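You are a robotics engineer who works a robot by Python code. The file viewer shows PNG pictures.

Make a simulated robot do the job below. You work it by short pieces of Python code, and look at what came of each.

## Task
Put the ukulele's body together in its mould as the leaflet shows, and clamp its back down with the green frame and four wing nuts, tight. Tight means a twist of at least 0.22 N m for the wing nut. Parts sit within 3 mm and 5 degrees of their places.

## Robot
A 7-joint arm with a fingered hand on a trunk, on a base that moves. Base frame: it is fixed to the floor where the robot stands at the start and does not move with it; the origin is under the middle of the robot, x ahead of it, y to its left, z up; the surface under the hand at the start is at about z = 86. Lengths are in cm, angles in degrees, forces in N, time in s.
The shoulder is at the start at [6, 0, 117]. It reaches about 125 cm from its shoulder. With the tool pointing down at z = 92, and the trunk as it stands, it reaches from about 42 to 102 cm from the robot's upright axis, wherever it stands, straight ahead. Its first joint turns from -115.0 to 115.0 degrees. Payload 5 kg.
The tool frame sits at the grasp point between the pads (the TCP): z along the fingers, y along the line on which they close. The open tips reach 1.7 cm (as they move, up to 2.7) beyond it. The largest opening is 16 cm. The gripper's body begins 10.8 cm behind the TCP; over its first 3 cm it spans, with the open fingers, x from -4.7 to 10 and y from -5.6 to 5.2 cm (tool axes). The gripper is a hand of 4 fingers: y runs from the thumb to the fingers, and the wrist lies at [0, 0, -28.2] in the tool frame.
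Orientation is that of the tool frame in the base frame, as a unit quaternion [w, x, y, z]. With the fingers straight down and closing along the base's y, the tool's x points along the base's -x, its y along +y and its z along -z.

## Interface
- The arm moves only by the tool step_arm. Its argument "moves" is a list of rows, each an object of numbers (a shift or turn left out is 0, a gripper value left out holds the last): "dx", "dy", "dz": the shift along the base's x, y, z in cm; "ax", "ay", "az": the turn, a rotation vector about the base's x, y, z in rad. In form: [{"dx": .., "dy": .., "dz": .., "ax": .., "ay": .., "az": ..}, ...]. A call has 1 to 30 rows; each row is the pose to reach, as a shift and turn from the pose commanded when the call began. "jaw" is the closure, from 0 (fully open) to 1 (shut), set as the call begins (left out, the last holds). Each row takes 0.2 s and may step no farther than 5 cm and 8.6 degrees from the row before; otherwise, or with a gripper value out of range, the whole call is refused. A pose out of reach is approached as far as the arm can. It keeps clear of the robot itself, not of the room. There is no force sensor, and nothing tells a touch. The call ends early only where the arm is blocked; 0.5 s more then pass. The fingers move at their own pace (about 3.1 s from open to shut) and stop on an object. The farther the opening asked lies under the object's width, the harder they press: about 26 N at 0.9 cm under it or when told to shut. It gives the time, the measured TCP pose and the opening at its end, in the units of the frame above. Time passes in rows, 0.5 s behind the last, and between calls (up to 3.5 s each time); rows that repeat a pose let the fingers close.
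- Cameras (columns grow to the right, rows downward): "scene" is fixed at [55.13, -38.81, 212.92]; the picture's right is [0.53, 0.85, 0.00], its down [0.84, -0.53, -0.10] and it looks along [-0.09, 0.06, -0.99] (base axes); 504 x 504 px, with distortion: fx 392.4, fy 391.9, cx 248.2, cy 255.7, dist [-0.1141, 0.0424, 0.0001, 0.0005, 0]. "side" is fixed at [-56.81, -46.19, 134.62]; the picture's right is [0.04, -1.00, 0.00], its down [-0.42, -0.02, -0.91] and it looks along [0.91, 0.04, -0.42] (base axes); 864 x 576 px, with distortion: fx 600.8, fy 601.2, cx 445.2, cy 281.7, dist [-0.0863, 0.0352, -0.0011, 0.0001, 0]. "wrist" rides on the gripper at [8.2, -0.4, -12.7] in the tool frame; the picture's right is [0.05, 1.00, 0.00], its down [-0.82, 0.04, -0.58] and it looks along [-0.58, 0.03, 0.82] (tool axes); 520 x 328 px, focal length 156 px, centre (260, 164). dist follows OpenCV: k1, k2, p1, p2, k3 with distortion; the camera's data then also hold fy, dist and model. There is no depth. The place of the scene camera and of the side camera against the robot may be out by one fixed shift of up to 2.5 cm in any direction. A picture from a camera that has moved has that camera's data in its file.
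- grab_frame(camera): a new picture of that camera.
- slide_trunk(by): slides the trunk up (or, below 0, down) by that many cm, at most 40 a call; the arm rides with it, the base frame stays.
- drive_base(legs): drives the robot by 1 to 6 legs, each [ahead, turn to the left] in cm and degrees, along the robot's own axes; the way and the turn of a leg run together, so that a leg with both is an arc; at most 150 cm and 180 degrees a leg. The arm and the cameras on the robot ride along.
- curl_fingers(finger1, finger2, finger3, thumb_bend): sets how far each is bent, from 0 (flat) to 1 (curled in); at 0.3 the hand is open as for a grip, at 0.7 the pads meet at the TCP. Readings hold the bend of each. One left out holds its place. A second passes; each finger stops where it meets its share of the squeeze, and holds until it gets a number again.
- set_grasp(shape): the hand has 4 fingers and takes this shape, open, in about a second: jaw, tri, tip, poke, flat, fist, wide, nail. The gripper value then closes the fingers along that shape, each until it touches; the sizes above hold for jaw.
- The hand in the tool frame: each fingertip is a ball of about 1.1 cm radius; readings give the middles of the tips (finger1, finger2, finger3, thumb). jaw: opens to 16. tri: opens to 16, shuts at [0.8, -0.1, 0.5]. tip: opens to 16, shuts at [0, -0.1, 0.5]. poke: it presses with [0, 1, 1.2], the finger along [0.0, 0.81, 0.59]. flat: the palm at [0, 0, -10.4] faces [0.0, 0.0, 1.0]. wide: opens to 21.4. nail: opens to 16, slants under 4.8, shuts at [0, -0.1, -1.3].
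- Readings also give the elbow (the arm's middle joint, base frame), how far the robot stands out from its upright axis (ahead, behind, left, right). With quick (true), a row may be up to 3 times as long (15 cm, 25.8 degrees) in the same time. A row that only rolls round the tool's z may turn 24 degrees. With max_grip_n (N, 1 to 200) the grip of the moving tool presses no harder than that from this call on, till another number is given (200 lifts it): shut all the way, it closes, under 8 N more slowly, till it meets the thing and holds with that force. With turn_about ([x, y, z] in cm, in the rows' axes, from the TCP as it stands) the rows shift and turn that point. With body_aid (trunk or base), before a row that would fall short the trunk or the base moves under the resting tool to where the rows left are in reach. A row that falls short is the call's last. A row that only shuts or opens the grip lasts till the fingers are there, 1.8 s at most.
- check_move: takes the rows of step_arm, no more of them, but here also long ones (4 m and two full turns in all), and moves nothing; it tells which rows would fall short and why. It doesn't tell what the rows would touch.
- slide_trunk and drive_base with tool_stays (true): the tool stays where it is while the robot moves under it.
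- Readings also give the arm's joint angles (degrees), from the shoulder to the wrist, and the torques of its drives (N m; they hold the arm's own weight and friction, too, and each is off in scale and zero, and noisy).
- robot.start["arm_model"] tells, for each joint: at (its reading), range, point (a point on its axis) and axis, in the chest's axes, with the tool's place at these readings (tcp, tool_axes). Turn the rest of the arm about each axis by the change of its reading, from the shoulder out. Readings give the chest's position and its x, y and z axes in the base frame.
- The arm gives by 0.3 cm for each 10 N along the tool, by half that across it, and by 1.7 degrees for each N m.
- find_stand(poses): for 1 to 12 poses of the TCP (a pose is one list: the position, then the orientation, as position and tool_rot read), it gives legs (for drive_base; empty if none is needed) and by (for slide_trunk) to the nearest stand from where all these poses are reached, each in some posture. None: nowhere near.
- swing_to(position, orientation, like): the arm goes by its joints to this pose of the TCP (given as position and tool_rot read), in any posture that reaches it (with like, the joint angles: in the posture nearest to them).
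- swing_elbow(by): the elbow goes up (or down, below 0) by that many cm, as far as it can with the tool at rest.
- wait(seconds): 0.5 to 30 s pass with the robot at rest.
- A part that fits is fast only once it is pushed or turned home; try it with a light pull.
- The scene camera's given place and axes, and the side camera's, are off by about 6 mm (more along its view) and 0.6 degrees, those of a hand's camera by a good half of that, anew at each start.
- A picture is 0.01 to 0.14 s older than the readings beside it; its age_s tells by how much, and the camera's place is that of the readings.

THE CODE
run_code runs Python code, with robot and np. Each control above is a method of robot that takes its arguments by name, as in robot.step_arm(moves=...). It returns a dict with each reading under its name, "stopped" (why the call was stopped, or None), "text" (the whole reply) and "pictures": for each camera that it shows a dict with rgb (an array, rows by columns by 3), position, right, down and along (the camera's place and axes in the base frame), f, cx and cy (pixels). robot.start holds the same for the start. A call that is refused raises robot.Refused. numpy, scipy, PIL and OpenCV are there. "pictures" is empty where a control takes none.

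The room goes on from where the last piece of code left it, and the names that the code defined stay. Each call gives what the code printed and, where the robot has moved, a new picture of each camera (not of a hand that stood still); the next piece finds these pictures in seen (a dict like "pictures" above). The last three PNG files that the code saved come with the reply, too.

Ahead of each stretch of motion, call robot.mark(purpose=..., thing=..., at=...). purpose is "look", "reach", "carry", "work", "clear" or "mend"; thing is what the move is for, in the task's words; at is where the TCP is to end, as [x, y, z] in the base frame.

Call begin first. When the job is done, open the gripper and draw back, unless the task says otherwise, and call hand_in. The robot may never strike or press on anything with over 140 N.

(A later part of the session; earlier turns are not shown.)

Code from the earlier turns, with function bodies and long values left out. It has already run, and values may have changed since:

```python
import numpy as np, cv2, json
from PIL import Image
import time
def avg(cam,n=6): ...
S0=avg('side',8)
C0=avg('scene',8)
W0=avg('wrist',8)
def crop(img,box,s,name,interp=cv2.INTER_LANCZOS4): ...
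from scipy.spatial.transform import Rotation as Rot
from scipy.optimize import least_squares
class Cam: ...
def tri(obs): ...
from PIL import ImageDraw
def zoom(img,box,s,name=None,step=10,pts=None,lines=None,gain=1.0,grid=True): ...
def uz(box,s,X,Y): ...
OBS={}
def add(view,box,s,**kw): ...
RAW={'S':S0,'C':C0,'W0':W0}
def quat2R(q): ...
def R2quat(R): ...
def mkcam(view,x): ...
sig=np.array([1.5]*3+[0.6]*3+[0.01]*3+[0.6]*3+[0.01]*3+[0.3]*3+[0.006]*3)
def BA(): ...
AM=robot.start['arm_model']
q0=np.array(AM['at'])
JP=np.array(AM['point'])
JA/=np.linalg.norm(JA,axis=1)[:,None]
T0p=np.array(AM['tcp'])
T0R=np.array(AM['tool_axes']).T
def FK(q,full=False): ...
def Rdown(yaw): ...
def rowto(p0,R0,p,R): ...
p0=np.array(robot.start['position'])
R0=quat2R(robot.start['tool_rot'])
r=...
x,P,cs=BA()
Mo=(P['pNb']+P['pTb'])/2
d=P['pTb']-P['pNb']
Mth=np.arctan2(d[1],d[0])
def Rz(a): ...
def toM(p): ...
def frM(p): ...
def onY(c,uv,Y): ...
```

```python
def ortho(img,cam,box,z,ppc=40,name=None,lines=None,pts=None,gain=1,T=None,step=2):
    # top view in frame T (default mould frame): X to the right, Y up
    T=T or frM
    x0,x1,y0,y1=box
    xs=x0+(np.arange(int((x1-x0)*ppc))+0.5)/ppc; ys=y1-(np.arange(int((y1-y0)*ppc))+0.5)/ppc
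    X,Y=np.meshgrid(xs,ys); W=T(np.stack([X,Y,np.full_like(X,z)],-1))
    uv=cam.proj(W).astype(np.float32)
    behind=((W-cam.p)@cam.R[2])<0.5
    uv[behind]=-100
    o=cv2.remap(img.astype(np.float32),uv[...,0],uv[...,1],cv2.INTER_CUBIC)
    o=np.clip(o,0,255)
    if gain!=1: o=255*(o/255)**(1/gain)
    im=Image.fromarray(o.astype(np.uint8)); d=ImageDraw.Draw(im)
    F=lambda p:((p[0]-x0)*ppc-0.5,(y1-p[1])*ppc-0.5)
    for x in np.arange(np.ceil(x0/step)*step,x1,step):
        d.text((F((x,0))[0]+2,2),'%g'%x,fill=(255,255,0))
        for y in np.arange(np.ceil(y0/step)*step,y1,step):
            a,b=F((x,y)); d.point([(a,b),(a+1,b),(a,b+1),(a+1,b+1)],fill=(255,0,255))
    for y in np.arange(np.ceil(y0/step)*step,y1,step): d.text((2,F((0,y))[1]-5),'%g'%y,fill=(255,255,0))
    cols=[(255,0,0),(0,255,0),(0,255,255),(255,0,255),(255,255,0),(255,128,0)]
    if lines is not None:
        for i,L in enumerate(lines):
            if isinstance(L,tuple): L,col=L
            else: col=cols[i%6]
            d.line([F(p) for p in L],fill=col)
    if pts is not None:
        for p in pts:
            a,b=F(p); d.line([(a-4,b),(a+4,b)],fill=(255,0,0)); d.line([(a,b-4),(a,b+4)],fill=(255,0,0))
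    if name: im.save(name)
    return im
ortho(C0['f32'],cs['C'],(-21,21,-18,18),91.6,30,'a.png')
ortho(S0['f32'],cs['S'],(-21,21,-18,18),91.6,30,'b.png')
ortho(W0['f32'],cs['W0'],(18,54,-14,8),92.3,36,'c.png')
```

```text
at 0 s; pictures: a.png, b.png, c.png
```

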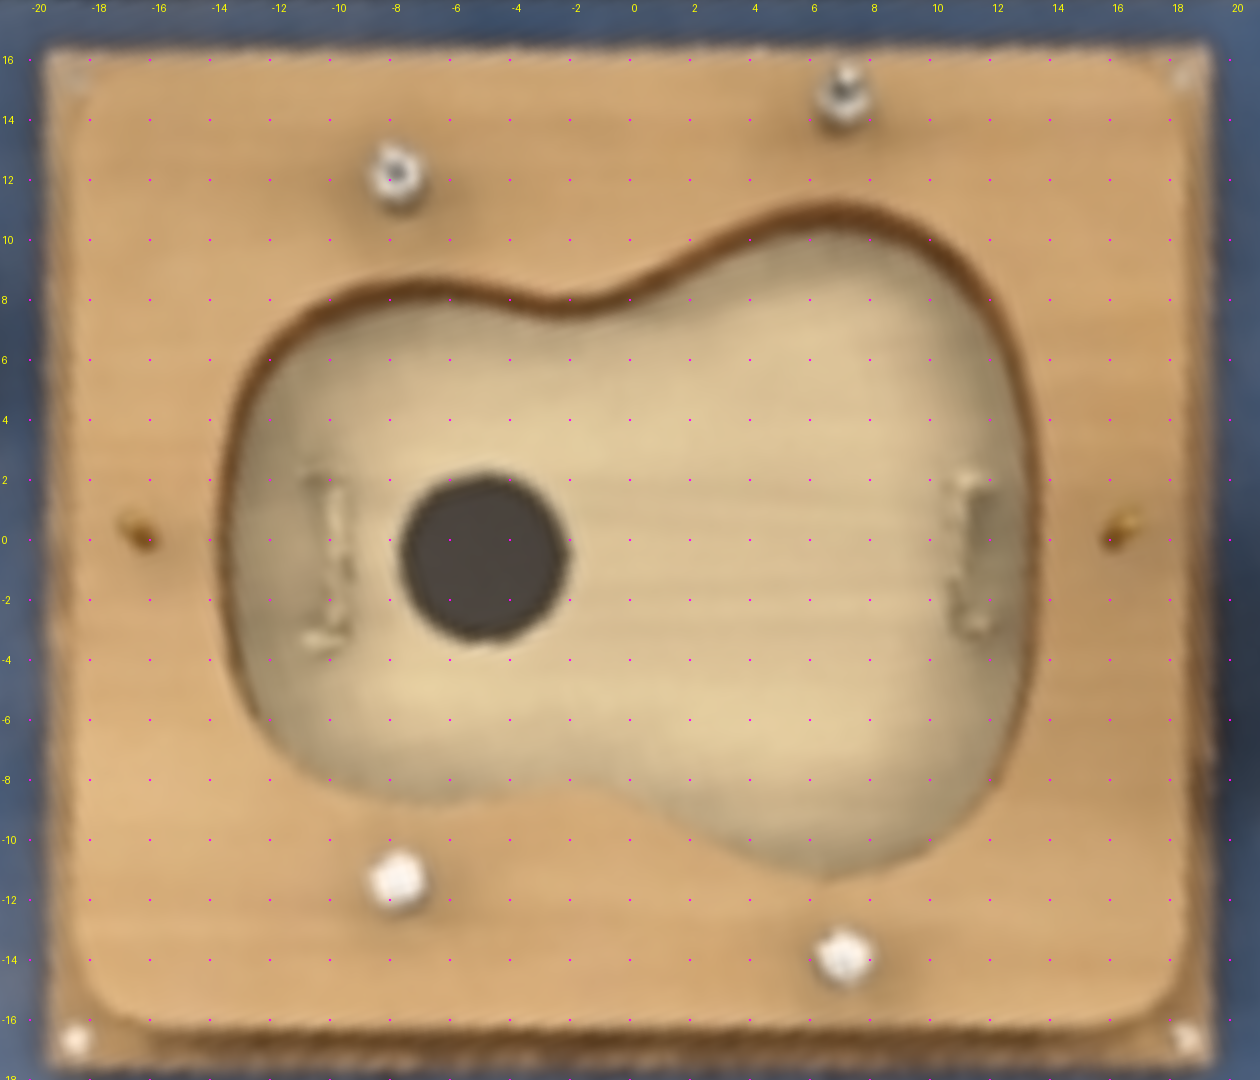

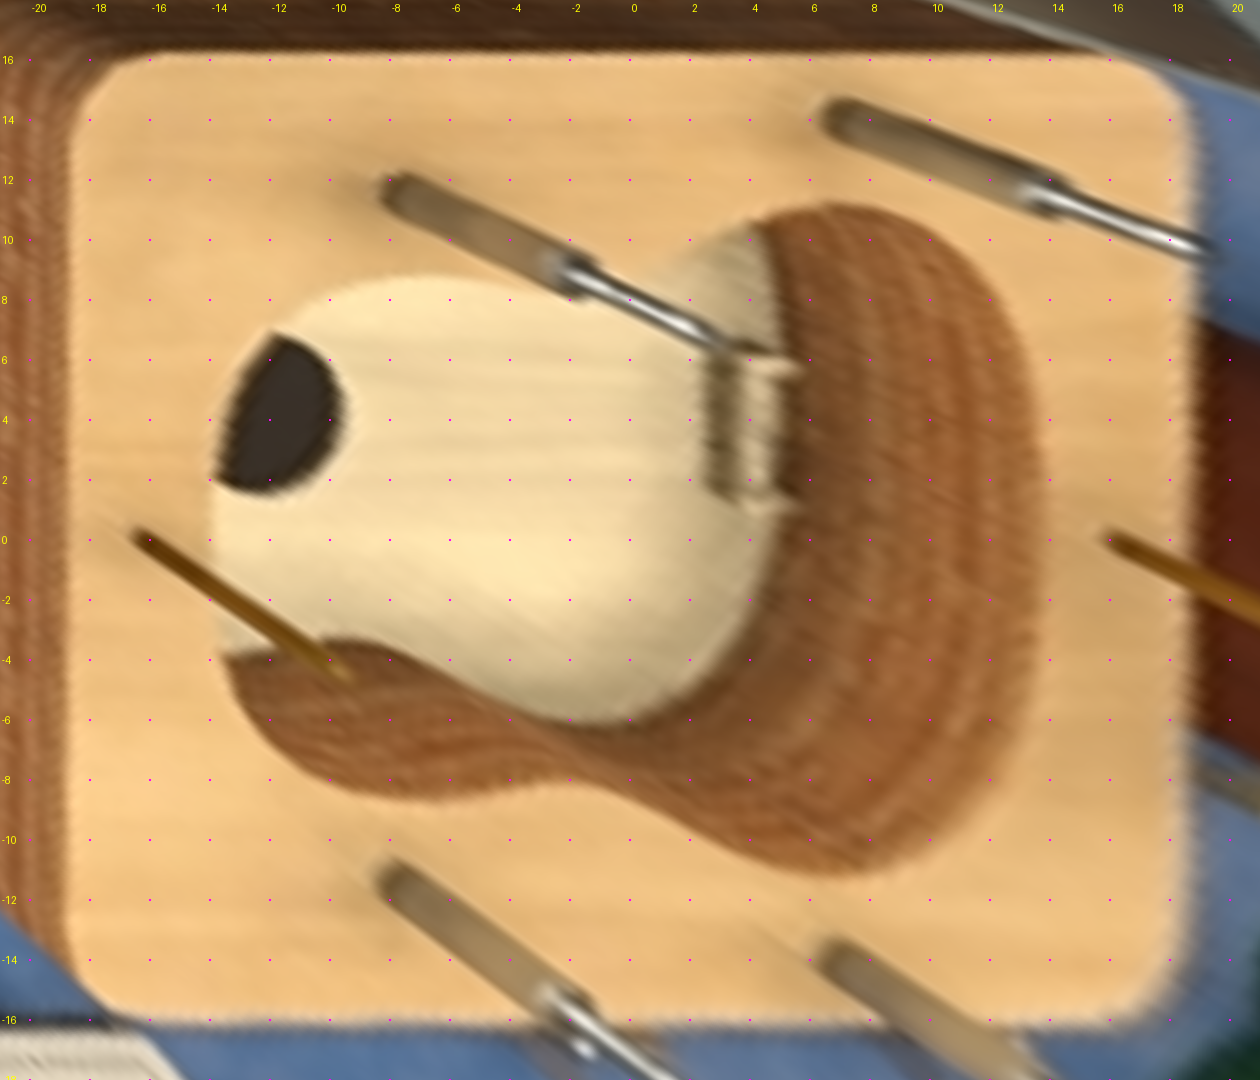

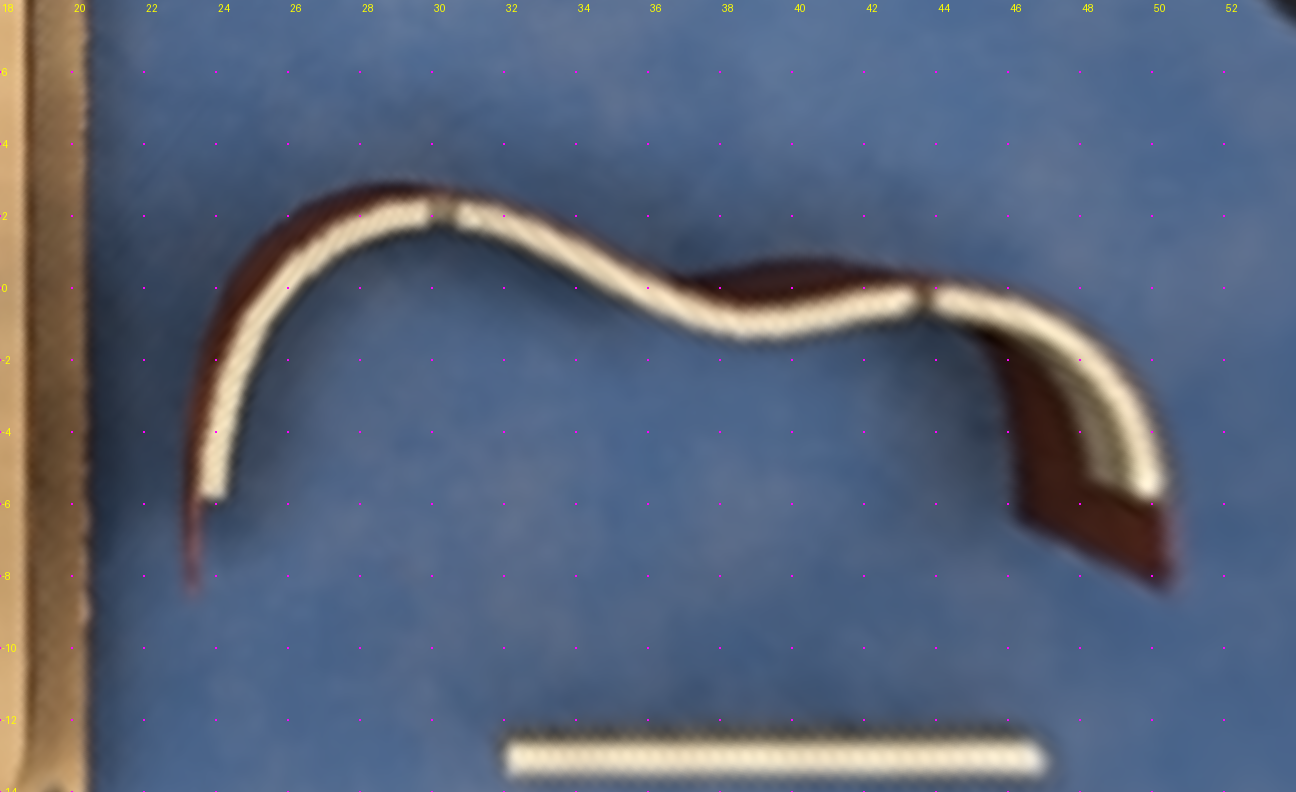

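```python
from scipy.ndimage import map_coordinates
from scipy.interpolate import CubicSpline
def samp(img,uv):
    sh=uv.shape[:-1]; u=uv.reshape(-1,2).astype(np.float32)
    n=len(u); pad=(-n)%1000; u=np.vstack([u,np.zeros((pad,2),np.float32)]).reshape(-1,1000,2)
    o=cv2.remap(img,u[...,0].copy(),u[...,1].copy(),cv2.INTER_CUBIC,borderMode=cv2.BORDER_REPLICATE)
    return o.reshape(-1,img.shape[2])[:n].reshape(*sh,img.shape[2])
def find_edges(img,uv,tan,w=2.5,thr=6,sign=None,chan=None):
    t=tan/np.maximum(np.linalg.norm(tan,axis=1,keepdims=True),1e-9); n=np.stack([-t[:,1],t[:,0]],1)
    s=np.arange(-w-0.75,w+0.76,0.125)
    G=uv[:,None,None,:]+s[None,:,None,None]*n[:,None,None,:]+np.array([-0.6,0,0.6])[None,None,:,None]*t[:,None,None,:]
    pr=samp(img,G).mean(2)
    g=(pr[:,8:]-pr[:,:-8]); sc=s[4:-4]
    m=np.linalg.norm(g,axis=2) if chan is None else np.maximum(g@np.array(chan,np.float32),0)
    ismax=np.zeros_like(m,bool); ismax[:,1:-1]=(m[:,1:-1]>=m[:,:-2])&(m[:,1:-1]>m[:,2:])
    score=m*ismax*np.exp(-0.5*(sc/(0.7*w))**2)
    j=np.clip(score.argmax(1),1,m.shape[1]-2); i=np.arange(len(uv))
    a,b,c=m[i,j-1],m[i,j],m[i,j+1]
    off=sc[j]+0.125*0.5*(a-c)/np.minimum(a-2*b+c,-1e-6)
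    H,W=img.shape[:2]
    ok=(score.max(1)>0)&(b>thr)&(np.abs(off)<=w)&(uv[:,0]>3)&(uv[:,0]<W-4)&(uv[:,1]>3)&(uv[:,1]<H-4)
    return uv+off[:,None]*n,n,ok,b
def seg(a,b,n): return np.linspace(np.array(a,float),np.array(b,float),n)
def fit(par,free,build,camf,imgs,uses,ws=(2.5,1.5,1.0),extra=None,verbose=True,sigpx=0.3):
    """par: dict name->value; free: dict name->(mean,sigma); build(par)->dict curves(world); camf(par,view); uses: list of (curve,view,mask or None[,opts])"""
    par=dict(par); keys=list(free)
    mu=np.array([free[k][0] for k in keys]); sg=np.array([free[k][1] for k in keys])
    for w in ws:
        cv_=build(par); meas=[]; cc={v:camf(par,v) for v in set(u[1] for u in uses)}
        for u in uses:
            cn,v,mask=u[:3]; opts=dict(u[3]) if len(u)>3 else {}
            wt=opts.pop('wt',1.0)
            X=cv_[cn]; uv=cc[v].proj(X); tan=np.gradient(uv,axis=0)
            front=((X-cc[v].p)@cc[v].R[2])>1
            uv=np.where(front[:,None],np.clip(uv,-50,2000),-50)
            e,n,ok,b=find_edges(imgs[v],uv,tan,w=w,**opts)
            if mask is not None: ok&=(mask(X,uv) if callable(mask) else mask)
            if ok.any(): meas.append((cn,v,np.where(ok)[0],e[ok],n[ok],wt))
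        def res(z):
            p=dict(par); p.update(zip(keys,z)); cv_=build(p); cc2={v:camf(p,v) for v in cc}
            r=[wt*((cc2[v].proj(cv_[cn][i])-e)*n).sum(1)/sigpx for cn,v,i,e,n,wt in meas]
            r=np.concatenate(r); r=np.sign(r)*np.sqrt(np.log1p(r*r))
            rr=[r,(z-mu)/sg]
            if extra: rr.append(extra(p))
            return np.concatenate(rr)
        s=least_squares(res,np.array([par[k] for k in keys],float),x_scale=sg,max_nfev=30)
        par.update(zip(keys,s.x))
    cov=np.linalg.pinv(s.jac.T@s.jac); sd=dict(zip(keys,np.sqrt(np.diag(cov))))
    cv_=build(par); cc={v:camf(par,v) for v in cc}
    if verbose:
        for cn,v,i,e,n,wt in meas:
            r=((cc[v].proj(cv_[cn][i])-e)*n).sum(1); print('%s/%s n%d m%.2f s%.2f'%(cn,v,len(i),np.median(r),1.48*np.median(abs(r-np.median(r)))),end=' | ')
        print()
    return par,sd,meas
# cavity outline as cosine series in polar form
pts=np.array([(13.7,0),(13.6,3),(13.1,6),(12.2,8.2),(10.5,10),(8.5,11),(6.7,11.25),(4.3,10.7),(2,9.7),(0,8.65),(-2.3,8.05),(-4.5,8.4),(-7,8.75),(-9.5,8.4),(-11.6,7.3),(-13,5.3),(-13.65,2.5),(-13.8,0)])
th=np.arctan2(pts[:,1],pts[:,0]); rr=np.hypot(*pts.T)
csn=CubicSpline(th,rr,bc_type='clamped'); NK=16
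tt=np.linspace(0,np.pi,200); A=np.cos(np.outer(tt,np.arange(NK))); co=np.linalg.lstsq(A,csn(tt),rcond=None)[0]
def outline(p,t,off=0,pre='o'):
    c=np.array([p[pre+'%d'%k] for k in range(NK)]); k=np.arange(NK)
    r=np.cos(np.outer(t,k))@c; dr=-(np.sin(np.outer(t,k))*k)@c
    xy=np.stack([r*np.cos(t),r*np.sin(t)],1); d=np.stack([dr*np.cos(t)-r*np.sin(t),dr*np.sin(t)+r*np.cos(t)],1)
    d/=np.linalg.norm(d,axis=1,keepdims=True)
    return xy+np.asarray(off).reshape(-1,1)*np.stack([d[:,1],-d[:,0]],1)
def withz(xy,z): return np.c_[xy,np.full(len(xy),z)]
PAR={'o%d'%k:co[k] for k in range(NK)}
PAR.update({'c%d'%i:x[i] for i in range(21)})
PAR.update(mx=Mo[0],my=Mo[1],mth=Mth,zt=85.95,hb=1.6,hm=5.65,hf=1.9,bx=20.15,by=17.5,ax=18.7,ay=16.25,ar=3.0,shx=-5.0,shr=2.9,tx0=-65,tx1=65,ty0=-54.2,ty1=19,tth=0.0,
           pinx=16.17,hpin=9.2,sNx=-7.4,sNy=11.5,sTx=7.0,sTy=14.05,hcol=8.4,hst=10.4,rcol=0.8,rpin=0.3,rst=0.38)
def MW(p,X): return np.asarray(X,float)@Rz(p['mth']).T+np.array([p['mx'],p['my'],p['zt']])
TT=np.linspace(0,2*np.pi,181)
def build_mould(p):
    c={}
    o=outline(p,TT); c['cav']=withz(o,p['hm']); c['floor']=withz(o,p['hf'])
    bx,by,ax,ay,ar=p['bx'],p['by'],p['ax'],p['ay'],p['ar']
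    for nm,z in (('B',p['hb']),('B0',0)):
        c[nm+'N']=seg((-bx+.5,by,z),(bx-.5,by,z),25); c[nm+'F']=seg((-bx+.5,-by,z),(bx-.5,-by,z),25)
        c[nm+'L']=seg((-bx,-by+.5,z),(-bx,by-.5,z),25); c[nm+'T']=seg((bx,-by+.5,z),(bx,by-.5,z),25)
    for nm,z in (('A',p['hm']),('A0',p['hb'])):
        c[nm+'N']=seg((-ax+ar,ay,z),(ax-ar,ay,z),25); c[nm+'F']=seg((-ax+ar,-ay,z),(ax-ar,-ay,z),25)
        c[nm+'L']=seg((-ax,-ay+ar,z),(-ax,ay-ar,z),25); c[nm+'T']=seg((ax,-ay+ar,z),(ax,ay-ar,z),25)
    a=np.linspace(0,2*np.pi,31); c['hole']=withz(np.c_[p['shx']+p['shr']*np.cos(a),p['shr']*np.sin(a)],p['hf'])
    Rt=Rz(p['tth'])
    c['tN']=seg((p['tx0']+1,p['ty1'],0),(p['tx1']-1,p['ty1'],0),50)@Rt.T; c['tF']=seg((p['tx0']+1,p['ty0'],0),(p['tx1']-1,p['ty0'],0),50)@Rt.T
    c['tL']=seg((p['tx0'],p['ty0']+1,0),(p['tx0'],p['ty1']-1,0),30)@Rt.T; c['tT']=seg((p['tx1'],p['ty0']+1,0),(p['tx1'],p['ty1']-1,0),30)@Rt.T
    return {k:MW(p,v) for k,v in c.items()}
def camf(p,v): return mkcam(v,np.array([p['c%d'%i] for i in range(21)]))
IMG={k:v['f32'] for k,v in RAW.items()}
def show(p,build,v,box,s,name,names=None,camf_=None,gain=1):
    c=(camf_ or camf)(p,v); cv_=build(p)
    L=[c.proj(X) for k,X in cv_.items() if (names is None or k in names) and (((X-c.p)@c.R[2])>1).all()]
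    return zoom(IMG[v],box,s,name,lines=L,gain=gain,grid=False)
show(PAR,build_mould,'S',(130,160,864,576),2,'a.png'); show(PAR,build_mould,'C',(0,110,504,470),3,'b.png'); show(PAR,build_mould,'W0',(0,0,400,240),3,'c.png')
```

```text
at 0 s; pictures: a.png, b.png, c.png
```

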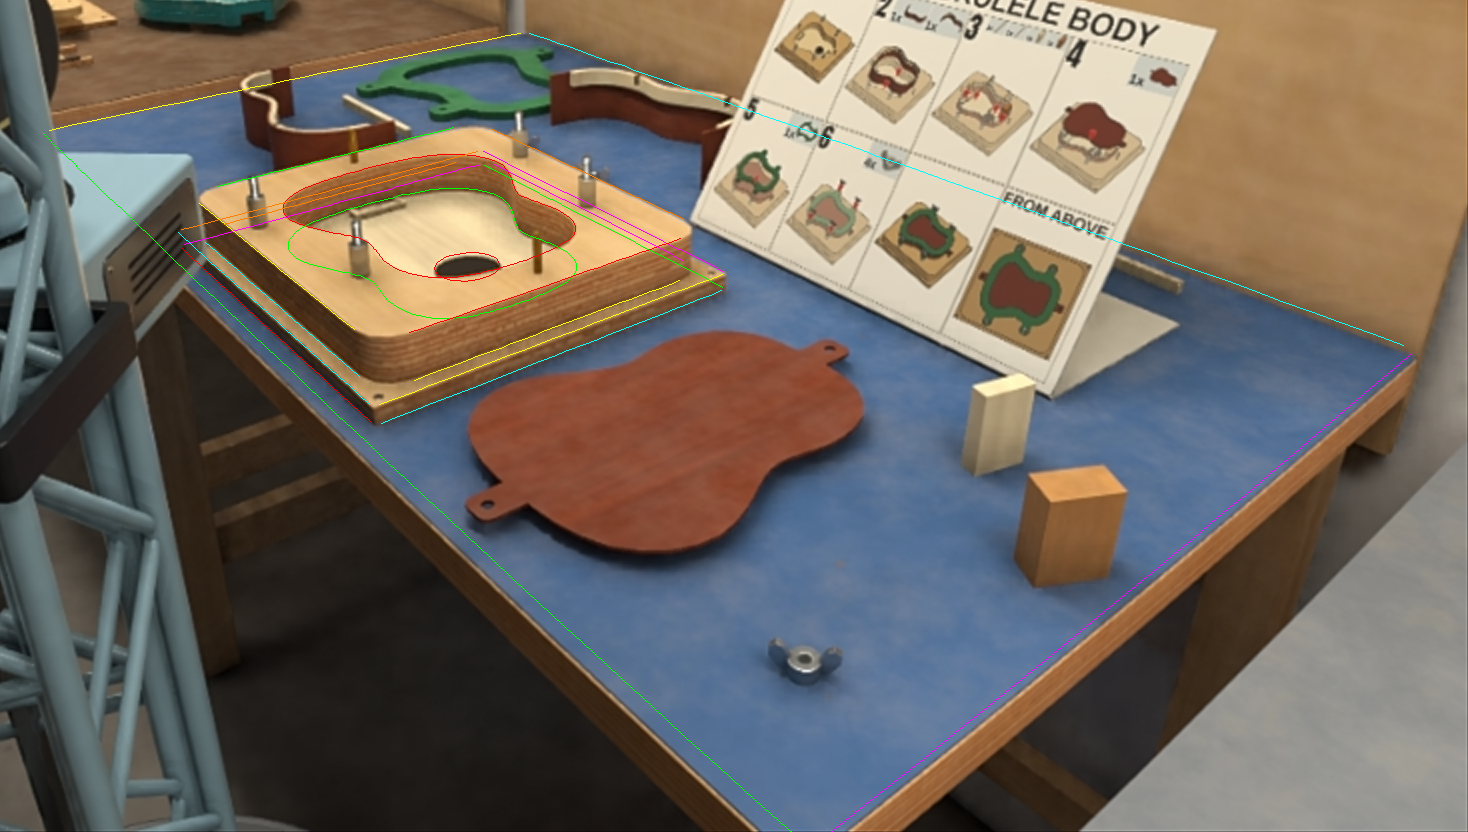

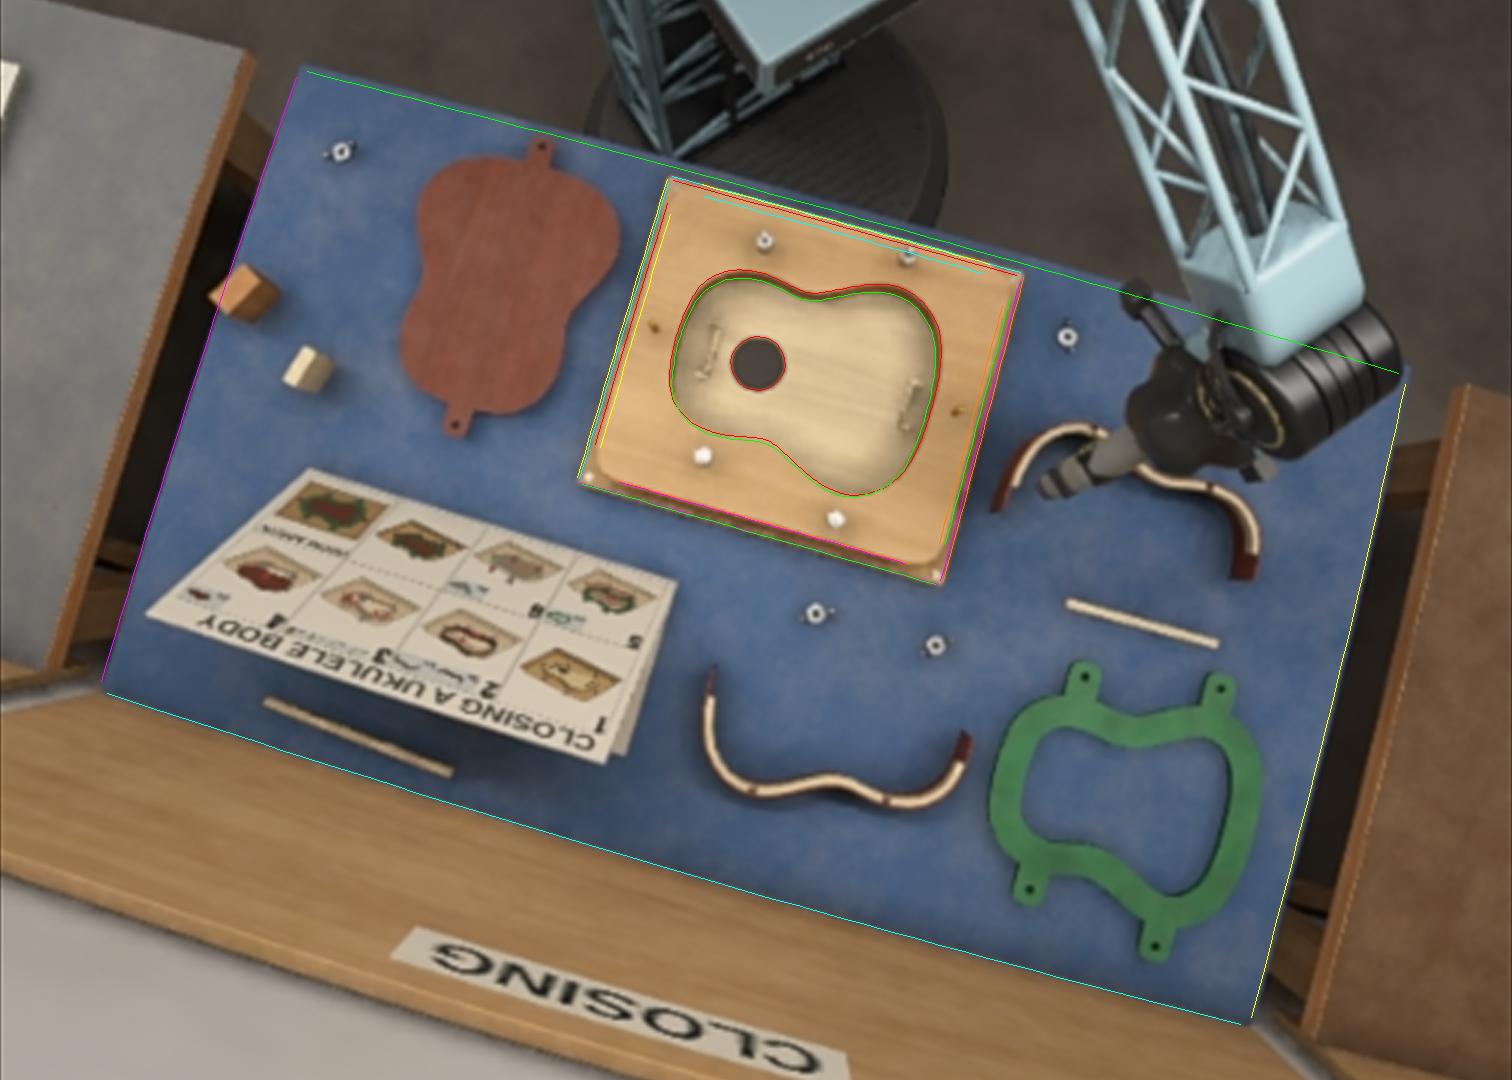

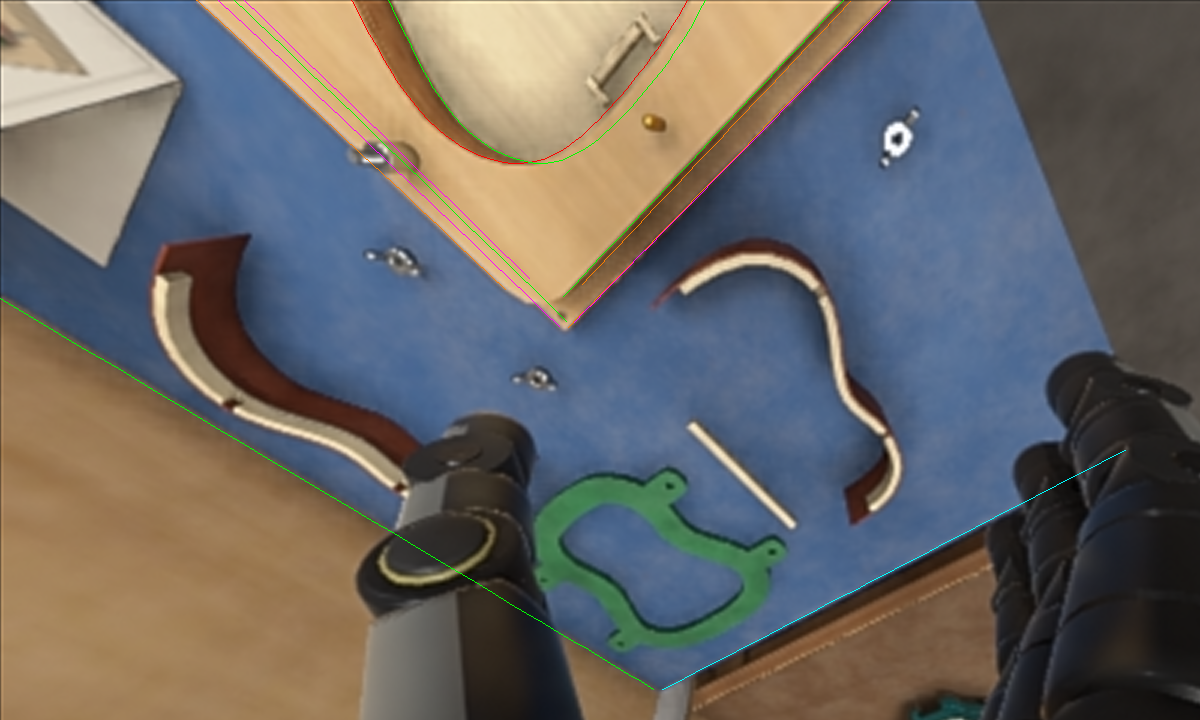

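```python
def toMp(p,X): return (np.asarray(X,float)-np.array([p['mx'],p['my'],p['zt']]))@Rz(p['mth'])
HX0,HY0,HR=-70,-60,10
def hf_new(): return np.zeros((85*HR,140*HR),np.float32)
def hf_poly(H,xy,h,setv=False):
    m=np.zeros(H.shape,np.uint8); cv2.fillPoly(m,[np.round((np.asarray(xy)-[HX0,HY0])*HR*16).astype(np.int32)],1,shift=4)
    m=m>0
    if setv: H[m]=h
    else: H[m]=np.maximum(H[m],h)
def circ(x,y,r,n=24):
    a=np.linspace(0,2*np.pi,n); return np.c_[x+r*np.cos(a),y+r*np.sin(a)]
def rect(x0,x1,y0,y1): return np.array([(x0,y0),(x1,y0),(x1,y1),(x0,y1),(x0,y0)],float)
def studs(p): return {'NN':(p['sNx'],p['sNy']),'NT':(p['sTx'],p['sTy']),'FN':(p['sNx'],-p['sNy']),'FT':(p['sTx'],-p['sTy'])}
def hf_mould(p):
    H=hf_new(); e=0.08
    hf_poly(H,rect(-p['bx']+e,p['bx']-e,-p['by']+e,p['by']-e),p['hb'])
    ar=p['ar']; pts=np.vstack([circ(sx*(p['ax']-ar),sy*(p['ay']-ar),ar-e) for sx in(1,-1) for sy in(1,-1)])
    hull=cv2.convexHull(pts.astype(np.float32))[:,0]; hf_poly(H,hull,p['hm'])
    hf_poly(H,outline(p,TT,e),p['hf'],True)
    for s in studs(p).values(): hf_poly(H,circ(*s,1.1),p['hcol']+.2); hf_poly(H,circ(*s,0.7),p['hst']+.3)
    for sx in(1,-1): hf_poly(H,circ(sx*p['pinx'],0,0.6),p['hpin']+.3)
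    return H
def visible(p,H,X,cp,start=0.35,margin=0.12):
    A=toMp(p,X); c=toMp(p,cp); d=c-A; L=np.linalg.norm(d,axis=1,keepdims=True); d=d/L
    s=np.arange(start,30,0.1)
    Q=A[:,None,:]+s[None,:,None]*d[:,None,:]
    i=np.clip(np.round((Q[...,1]-HY0)*HR).astype(int),0,H.shape[0]-1); j=np.clip(np.round((Q[...,0]-HX0)*HR).astype(int),0,H.shape[1]-1)
    return ~((H[i,j]>Q[...,2]+margin)&(s[None,:]<L)).any(1)
OCC={}
def occ_poly(v,polys,shape):
    m=np.zeros(shape[:2],np.uint8)
    for q in polys: cv2.fillPoly(m,[np.array(q,np.int32)],1)
    OCC[v]=m
occ_poly('S',[[(0,0),(130,0),(175,230),(236,232),(238,298),(200,335),(260,576),(0,576)],[(472,272),(533,126),(742,172),(722,322),(656,362)],[(245,190),(280,188),(280,212),(245,215)],[(402,190),(505,190),(505,260),(402,230)],[(682,280),(726,296),(726,310),(682,296)],[(360,176),(408,176),(408,196),(360,196)]],S0['rgb'].shape)
occ_poly('C',[[(370,190),(400,170),(475,200),(475,245),(420,275),(370,275)],[(65,195),(95,195),(95,220),(65,220)],[(44,300),(70,290),(70,325),(44,320)]],C0['rgb'].shape)
occ_poly('W0',[[(110,328),(112,180),(140,132),(182,132),(205,328)],[(310,328),(325,170),(348,112),(400,112),(470,328)]],W0['rgb'].shape)
def vmask(p,H,v,camf_=None):
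    cp=(camf_ or camf)(p,v).p
    def m(X,uv):
        ok=visible(p,H,X,cp)
        if v in OCC:
            o=OCC[v]; ok&=o[np.clip(uv[:,1].round().astype(int),0,o.shape[0]-1),np.clip(uv[:,0].round().astype(int),0,o.shape[1]-1)]==0
        return ok
    return m
def point_model(p):
    s=studs(p); d={'sNN':(*s['NN'],p['hst']),'sNT':(*s['NT'],p['hst']),'sFN':(*s['FN'],p['hst']),'sFT':(*s['FT'],p['hst']),
      'pNb':(-p['pinx'],0,p['hm']),'pTb':(p['pinx'],0,p['hm']),'pNt':(-p['pinx'],0,p['hpin']),'pTt':(p['pinx'],0,p['hpin']),'sFTb':(*s['FT'],p['hm']),
      'scNN':(-p['scx'],p['scy'],p['hb']+.1),'scFN':(-p['scx'],-p['scy'],p['hb']+.1),'scFT':(p['scx'],-p['scy'],p['hb']+.1)}
    return d
PAR.update(scx=19.15,scy=16.55,ty1=19.8,tx0=-65.3)
FREEPTS=['bT','bN','n1','nb1','nb2','nb3','nb4','tb1','tb2','tb3','tb4','fNN','fNT','fFN','fFT','n2','n3','n4','br1','br2','lTR','lTL']
def ptres(p,cf=None):
    cf=cf or camf
    cc={v:cf(p,v) for v in IMG}; r=[]
    for k,X in point_model(p).items():
        for v,uv in OBS[k].items(): r.append((cc[v].proj(MW(p,X))-uv)/0.4)
    for k in FREEPTS:
        X,e=tri([(cc[v],uv) for v,uv in OBS[k].items()]); r+= [a/0.3 for a in e]
        if k[0]=='f': r.append([(X[2]-p['zt']-p['hfr'])/0.08])
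        if k[:2] in('nb','tb'): r.append([(X[2]-p['zt']-p['hbl'])/0.08])
        if k[0]=='n' and k[1].isdigit(): r.append([(X[2]-p['zt']-p['hnut'])/0.12])
    r=np.concatenate(r); return np.sign(r)*np.sqrt(2*np.log1p(r*r/2))
PAR.update(hfr=1.2,hbl=6.3,hnut=0.9)
free={k:(PAR[k],0.3) for k in PAR if k[0]=='o'}
free.update({'c%d'%i:(0,sig[i]) for i in range(21)})
free.update({k:(PAR[k],1.0) for k in 'mx my zt hb hm hf bx by ax ay shx shr tx0 tx1 ty0 ty1 pinx hpin sNx sNy sTx sTy hst scx scy hfr hbl hnut'.split()})
free.update(mth=(PAR['mth'],0.03),tth=(0,0.02))
def uses_mould(p,H):
    U=[]
    for v,names in {'S':'cav floor BN BL B0L AN AL AF AT A0L A0N hole tN tF tL tT','C':'cav BN BF BL BT AF hole tN tF tL tT','W0':'cav floor BT AF AT tN tF tT'}.items():
        m=vmask(p,H,v)
        for n in names.split(): U.append((n,v,m,dict(wt=0.5 if n[0]=='t' else 0.7)))
    return U
t0=time.time()
H=hf_mould(PAR)
PAR,sd,meas=fit(PAR,free,build_mould,camf,IMG,uses_mould(PAR,H),ws=(3,1.5,1.0),extra=ptres)
print(time.time()-t0)
print({k:(round(PAR[k],3),round(sd[k],3)) for k in free if k[0]!='o'})
def showmeas(p,build,meas,v,box,s,name,cf=None,gain=1):
    c=(cf or camf)(p,v); cv_=build(p)
    im=zoom(IMG[v],box,s,None,gain=gain,grid=False); d=ImageDraw.Draw(im)
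    T=lambda q:((q[0]-box[0]+0.5)*s-0.5,(q[1]-box[1]+0.5)*s-0.5)
    for cn,vv,i,e,n,wt in meas:
        if vv!=v: continue
        for a,b in zip(c.proj(cv_[cn][i]),e):
            X,Y=T(a); d.ellipse([X-1,Y-1,X+1,Y+1],fill=(0,255,0)); d.line([T(a),T(b)],fill=(255,0,0))
    if name: im.save(name)
    return im
showmeas(PAR,build_mould,meas,'S',(220,200,500,380),5,'a.png'); showmeas(PAR,build_mould,meas,'C',(185,160,350,315),7,'b.png');showmeas(PAR,build_mould,meas,'W0',(0,0,400,240),3,'c.png')
```

```text
cav/S n164 m0.05 s0.12 | floor/S n62 m0.02 s0.17 | BN/S n18 m0.03 s0.14 | BL/S n25 m0.41 s0.11 | B0L/S n25 m-0.20 s0.16 | AN/S n21 m0.04 s0.08 | AL/S n25 m0.09 s0.10 | AF/S n19 m-0.09 s0.10 | AT/S n23 m-0.15 s0.15 | A0L/S n25 m-0.35 s0.12 | hole/S n21 m-0.01 s0.13 | tN/S n27 m0.29 s0.54 | tF/S n11 m0.26 s0.13 | tL/S n28 m0.04 s0.05 | tT/S n17 m0.13 s0.17 | cav/C n181 m-0.02 s0.12 | BN/C n11 m0.04 s0.05 | BF/C n25 m0.05 s0.17 | BL/C n25 m0.11 s0.12 | BT/C n25 m0.01 s0.16 | AF/C n25 m0.15 s0.09 | hole/C n31 m0.05 s0.15 | tN/C n36 m-0.04 s0.08 | tF/C n50 m-0.03 s0.17 | tL/C n26 m-0.17 s0.12 | tT/C n27 m-0.01 s0.11 | cav/W0 n51 m0.03 s0.14 | floor/W0 n22 m-0.03 s0.18 | BT/W0 n23 m0.10 s0.12 | AF/W0 n13 m-0.07 s0.05 | AT/W0 n23 m-0.04 s0.05 | tN/W0 n11 m-0.11 s0.06 | tF/W0 n17 m0.04 s0.08 | tT/W0 n22 m-0.08 s0.06 | 
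21.64943027496338
{'c0': (np.float64(-0.072), np.float64(0.557)), 'c1': (np.float64(1.197), np.float64(0.549)), 'c2': (np.float64(-0.402), np.float64(0.526)), 'c3': (np.float64(-0.322), np.float64(0.498)), 'c4': (np.float64(-0.124), np.float64(0.474)), 'c5': (np.float64(0.295), np.float64(0.442)), 'c6': (np.float64(-0.001), np.float64(0.0)), 'c7': (np.float64(0.002), np.float64(0.004)), 'c8': (np.float64(0.005), np.float64(0.002)), 'c9': (np.float64(0.311), np.float64(0.481)), 'c10': (np.float64(0.316), np.float64(0.461)), 'c11': (np.float64(-0.359), np.float64(0.455)), 'c12': (np.float64(0.008), np.float64(0.002)), 'c13': (np.float64(0.01), np.float64(0.001)), 'c14': (np.float64(-0.01), np.float64(0.004)), 'c15': (np.float64(-0.036), np.float64(0.283)), 'c16': (np.float64(0.004), np.float64(0.283)), 'c17': (np.float64(-0.021), np.float64(0.283)), 'c18': (np.float64(0.004), np.float64(0.001)), 'c19': (np.float64(-0.001), np.float64(0.002)), 'c20': (np.float64(0.0), np.float64(0.003)), 'mx': (np.float64(42.205), np.float64(0.296)), 'my': (np.float64(-23.212), np.float64(0.299)), 'zt': (np.float64(85.92), np.float64(0.343)), 'hb': (np.float64(1.635), np.float64(0.025)), 'hm': (np.float64(5.691), np.float64(0.034)), 'hf': (np.float64(1.722), np.float64(0.026)), 'bx': (np.float64(20.047), np.float64(0.094)), 'by': (np.float64(17.546), np.float64(0.083)), 'ax': (np.float64(18.521), np.float64(0.087)), 'ay': (np.float64(16.258), np.float64(0.076)), 'shx': (np.float64(-5.023), np.float64(0.04)), 'shr': (np.float64(2.922), np.float64(0.024)), 'tx0': (np.float64(-65.207), np.float64(0.301)), 'tx1': (np.float64(64.995), np.float64(0.308)), 'ty0': (np.float64(-54.107), np.float64(0.255)), 'ty1': (np.float64(20.008), np.float64(0.095)), 'pinx': (np.float64(16.08), np.float64(0.082)),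 'hpin': (np.float64(9.263), np.float64(0.082)), 'sNx': (np.float64(-7.469), np.float64(0.077)), 'sNy': (np.float64(11.5), np.float64(0.078)), 'sTx': (np.float64(6.95), np.float64(0.053)), 'sTy': (np.float64(13.991), np.float64(0.076)), 'hst': (np.float64(10.473), np.float64(0.07)), 'scx': (np.float64(19.083), np.float64(0.099)), 'scy': (np.float64(16.543), np.float64(0.087)), 'hfr': (np.float64(1.125), np.float64(0.053)), 'hbl': (np.float64(6.394), np.float64(0.051)), 'hnut': (np.float64(0.917), np.float64(0.082)), 'mth': (np.float64(0.726), np.float64(0.004)), 'tth': (np.float64(0.0), np.float64(0.001))}
at 0 s; pictures: a.png, b.png, c.png
```

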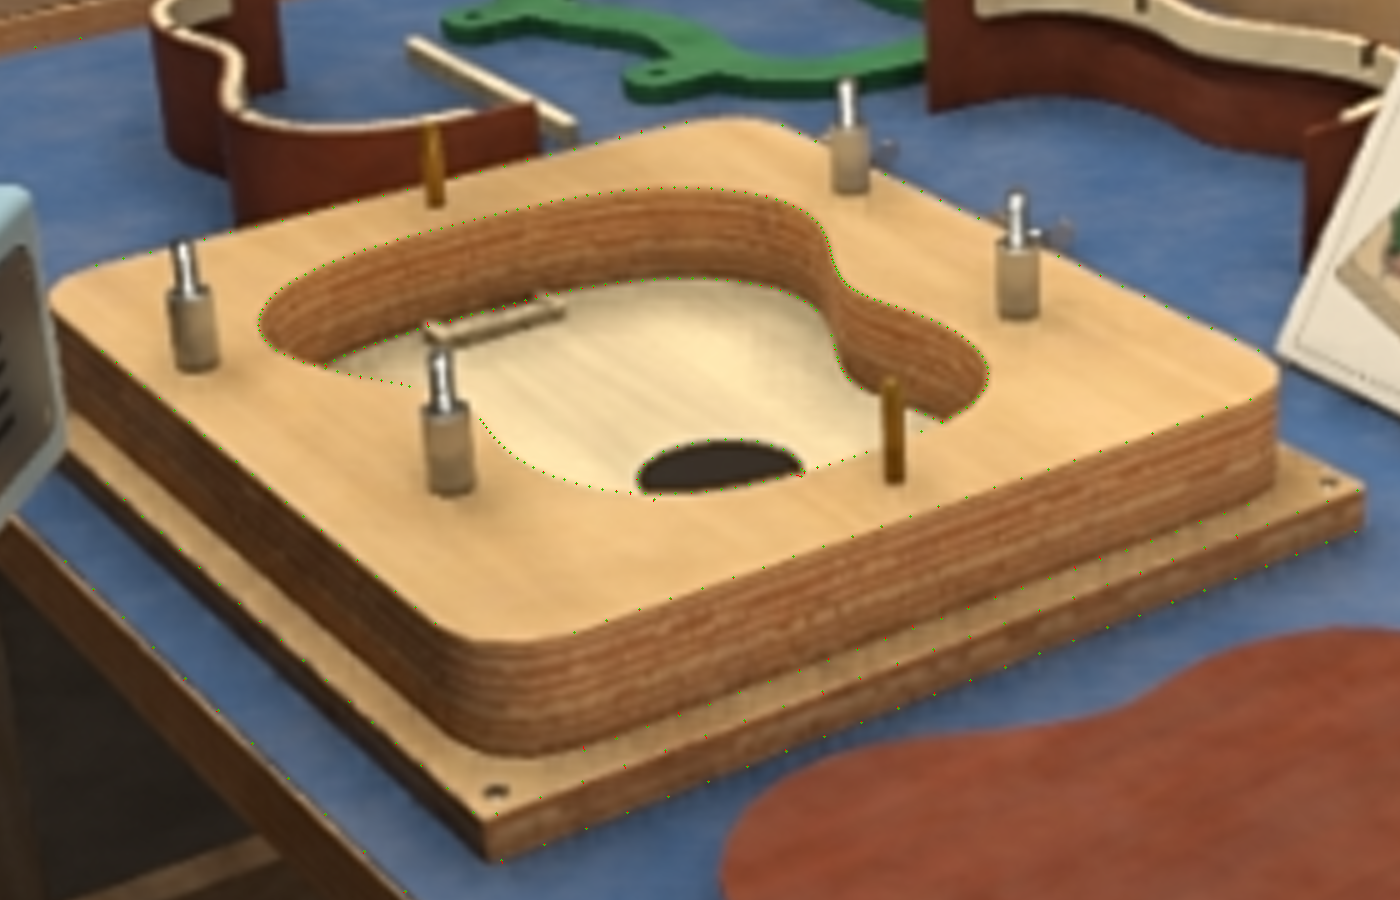

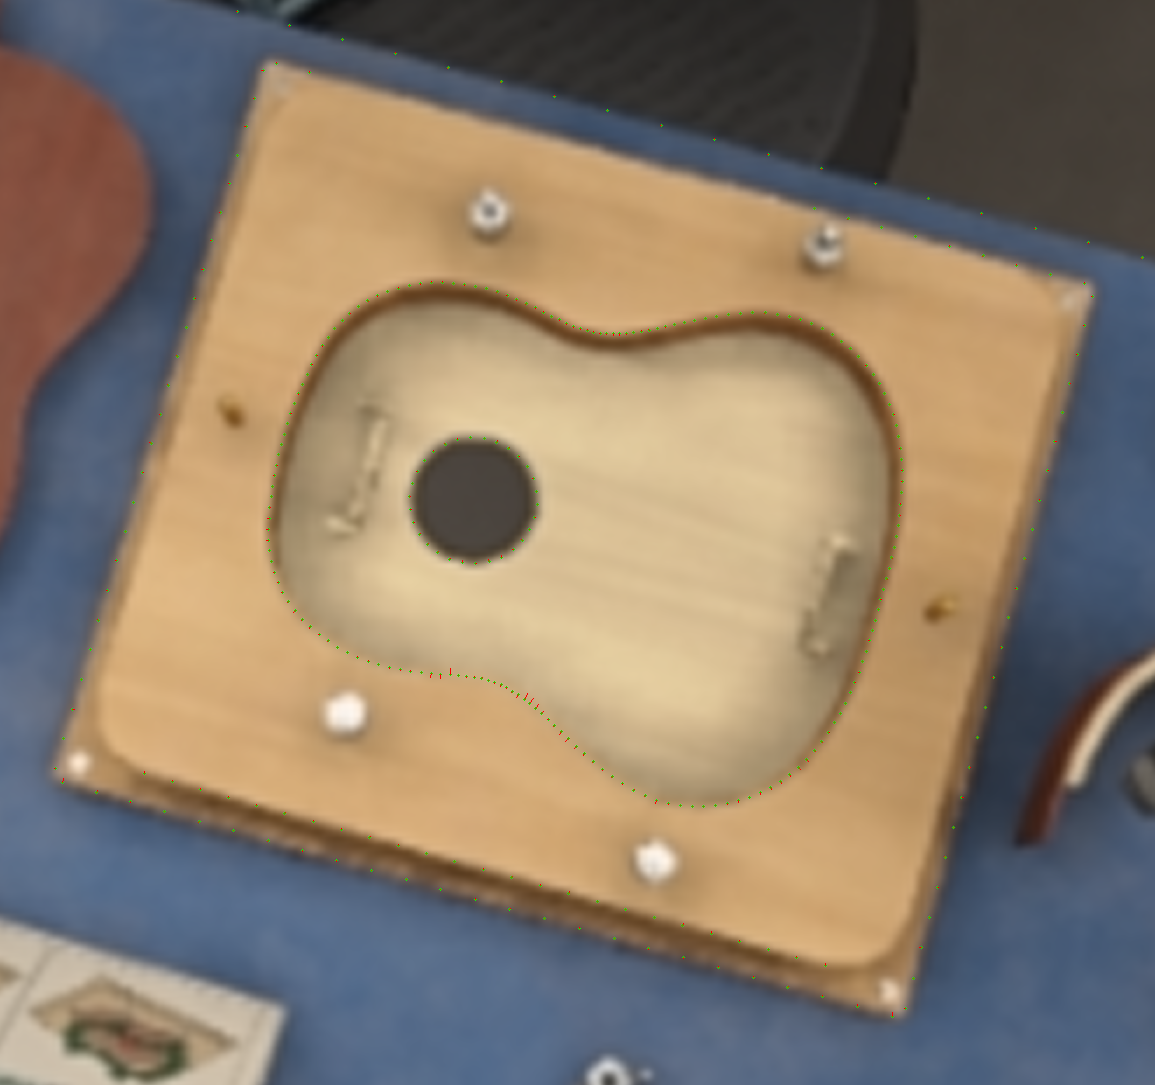

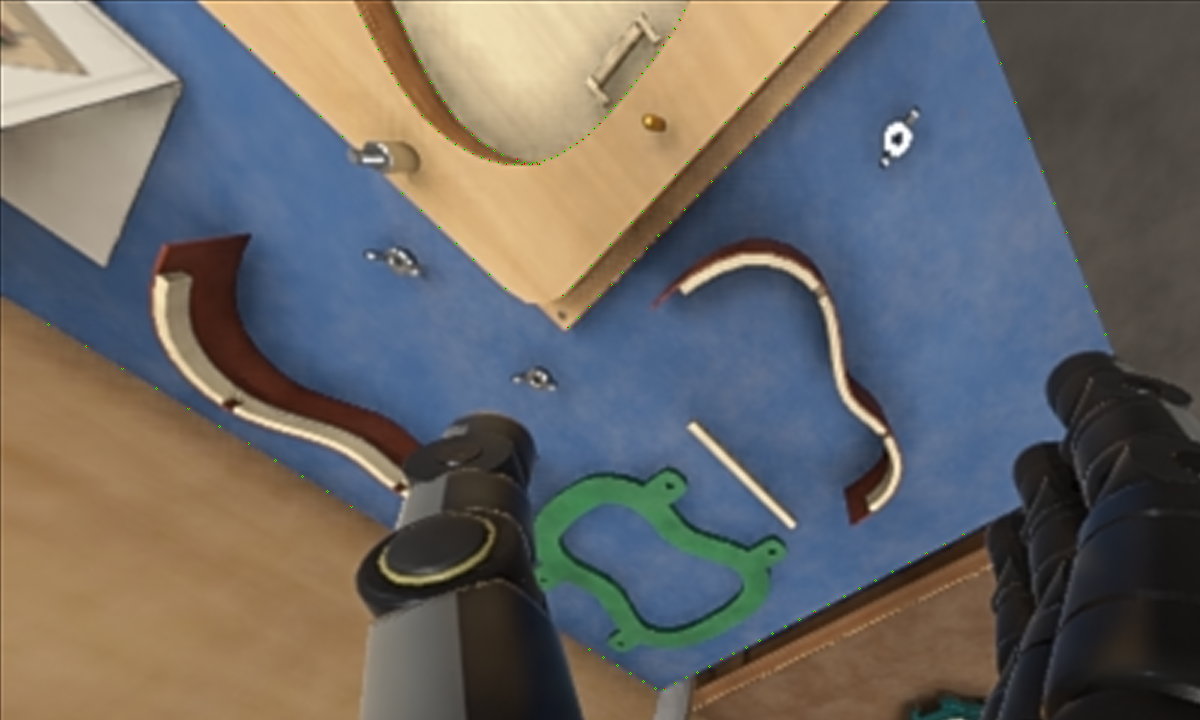

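```python
def pr(par,sd,keys=None): print({k:(round(float(par[k]),3),round(float(sd[k]),3)) for k in (keys or sd) if k[0]!='o' or not k[1].isdigit()})
PAR.update(rg=0.1,rt=0.22,rl=0.55,rh=6.4,rlh=1.6,ra0=0.01,ra1=0.01,la0=0.19,la1=0.21)
def rib_local(p,s):
    c={}
    t=np.linspace(p['ra0'],np.pi-p['ra1'],90); tl=np.linspace(p['la0']+.03,np.pi-p['la1']-.03,80)
    F=np.array([1,s])
    oo=outline(p,t,-p['rg'])*F; oi=outline(p,t,-p['rg']-p['rt'])*F
    c['to']=withz(oo,p['rh']); c['bo']=withz(oo,0); c['bi']=withz(oi,0)
    c['lo']=withz(outline(p,tl,-p['rg']-p['rt'])*F,p['rh'])
    li=outline(p,tl,-p['rg']-p['rt']-p['rl'])*F
    c['li']=withz(li,p['rh']); c['lb']=withz(li,p['rh']-p['rlh'])
    for nm,j in (('e0',0),('e1',-1)):
        c[nm+'o']=seg((*oo[j],0.5),(*oo[j],p['rh']-.5),8); c[nm+'i']=seg((*oi[j],0.5),(*oi[j],p['rh']-.5),8)
    return c
def pose6(p,n):
    R=Rz(p[n+'a'])@Rot.from_rotvec([p.get(n+'rx',0),p.get(n+'ry',0),0]).as_matrix()
    return R,np.array([p[n+'x'],p[n+'y'],p.get(n+'z',0)])
def place(p,n,X):
    R,t=pose6(p,n); return MW(p,np.asarray(X,float)@R.T+t)
RS={'A':-1,'B':1}
def build_ribs(p):
    c={}
    for n,s in RS.items():
        for k,X in rib_local(p,s).items(): c[n+k]=place(p,n,X)
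    return c
PAR.update(Ax=36.85,Ay=-8.5,Aa=np.pi,Bx=13.1,By=-31.8,Ba=np.pi)
ortho(C0['f32'],camf(PAR,'C'),(-3,54,-46,8),PAR['zt']+6.4,24,'a.png',T=lambda X:MW(PAR,X-np.array([0,0,PAR['zt']])),lines=[toMp(PAR,build_ribs(PAR)[k]) for k in('Ato','Ali','Bto','Bli')])
show(PAR,build_ribs,'W0',(0,60,330,200),4.5,'b.png'); show(PAR,build_ribs,'S',(240,180,520,270),5.5,'c.png')
```

```text
at 0 s; pictures: a.png, b.png, c.png
```

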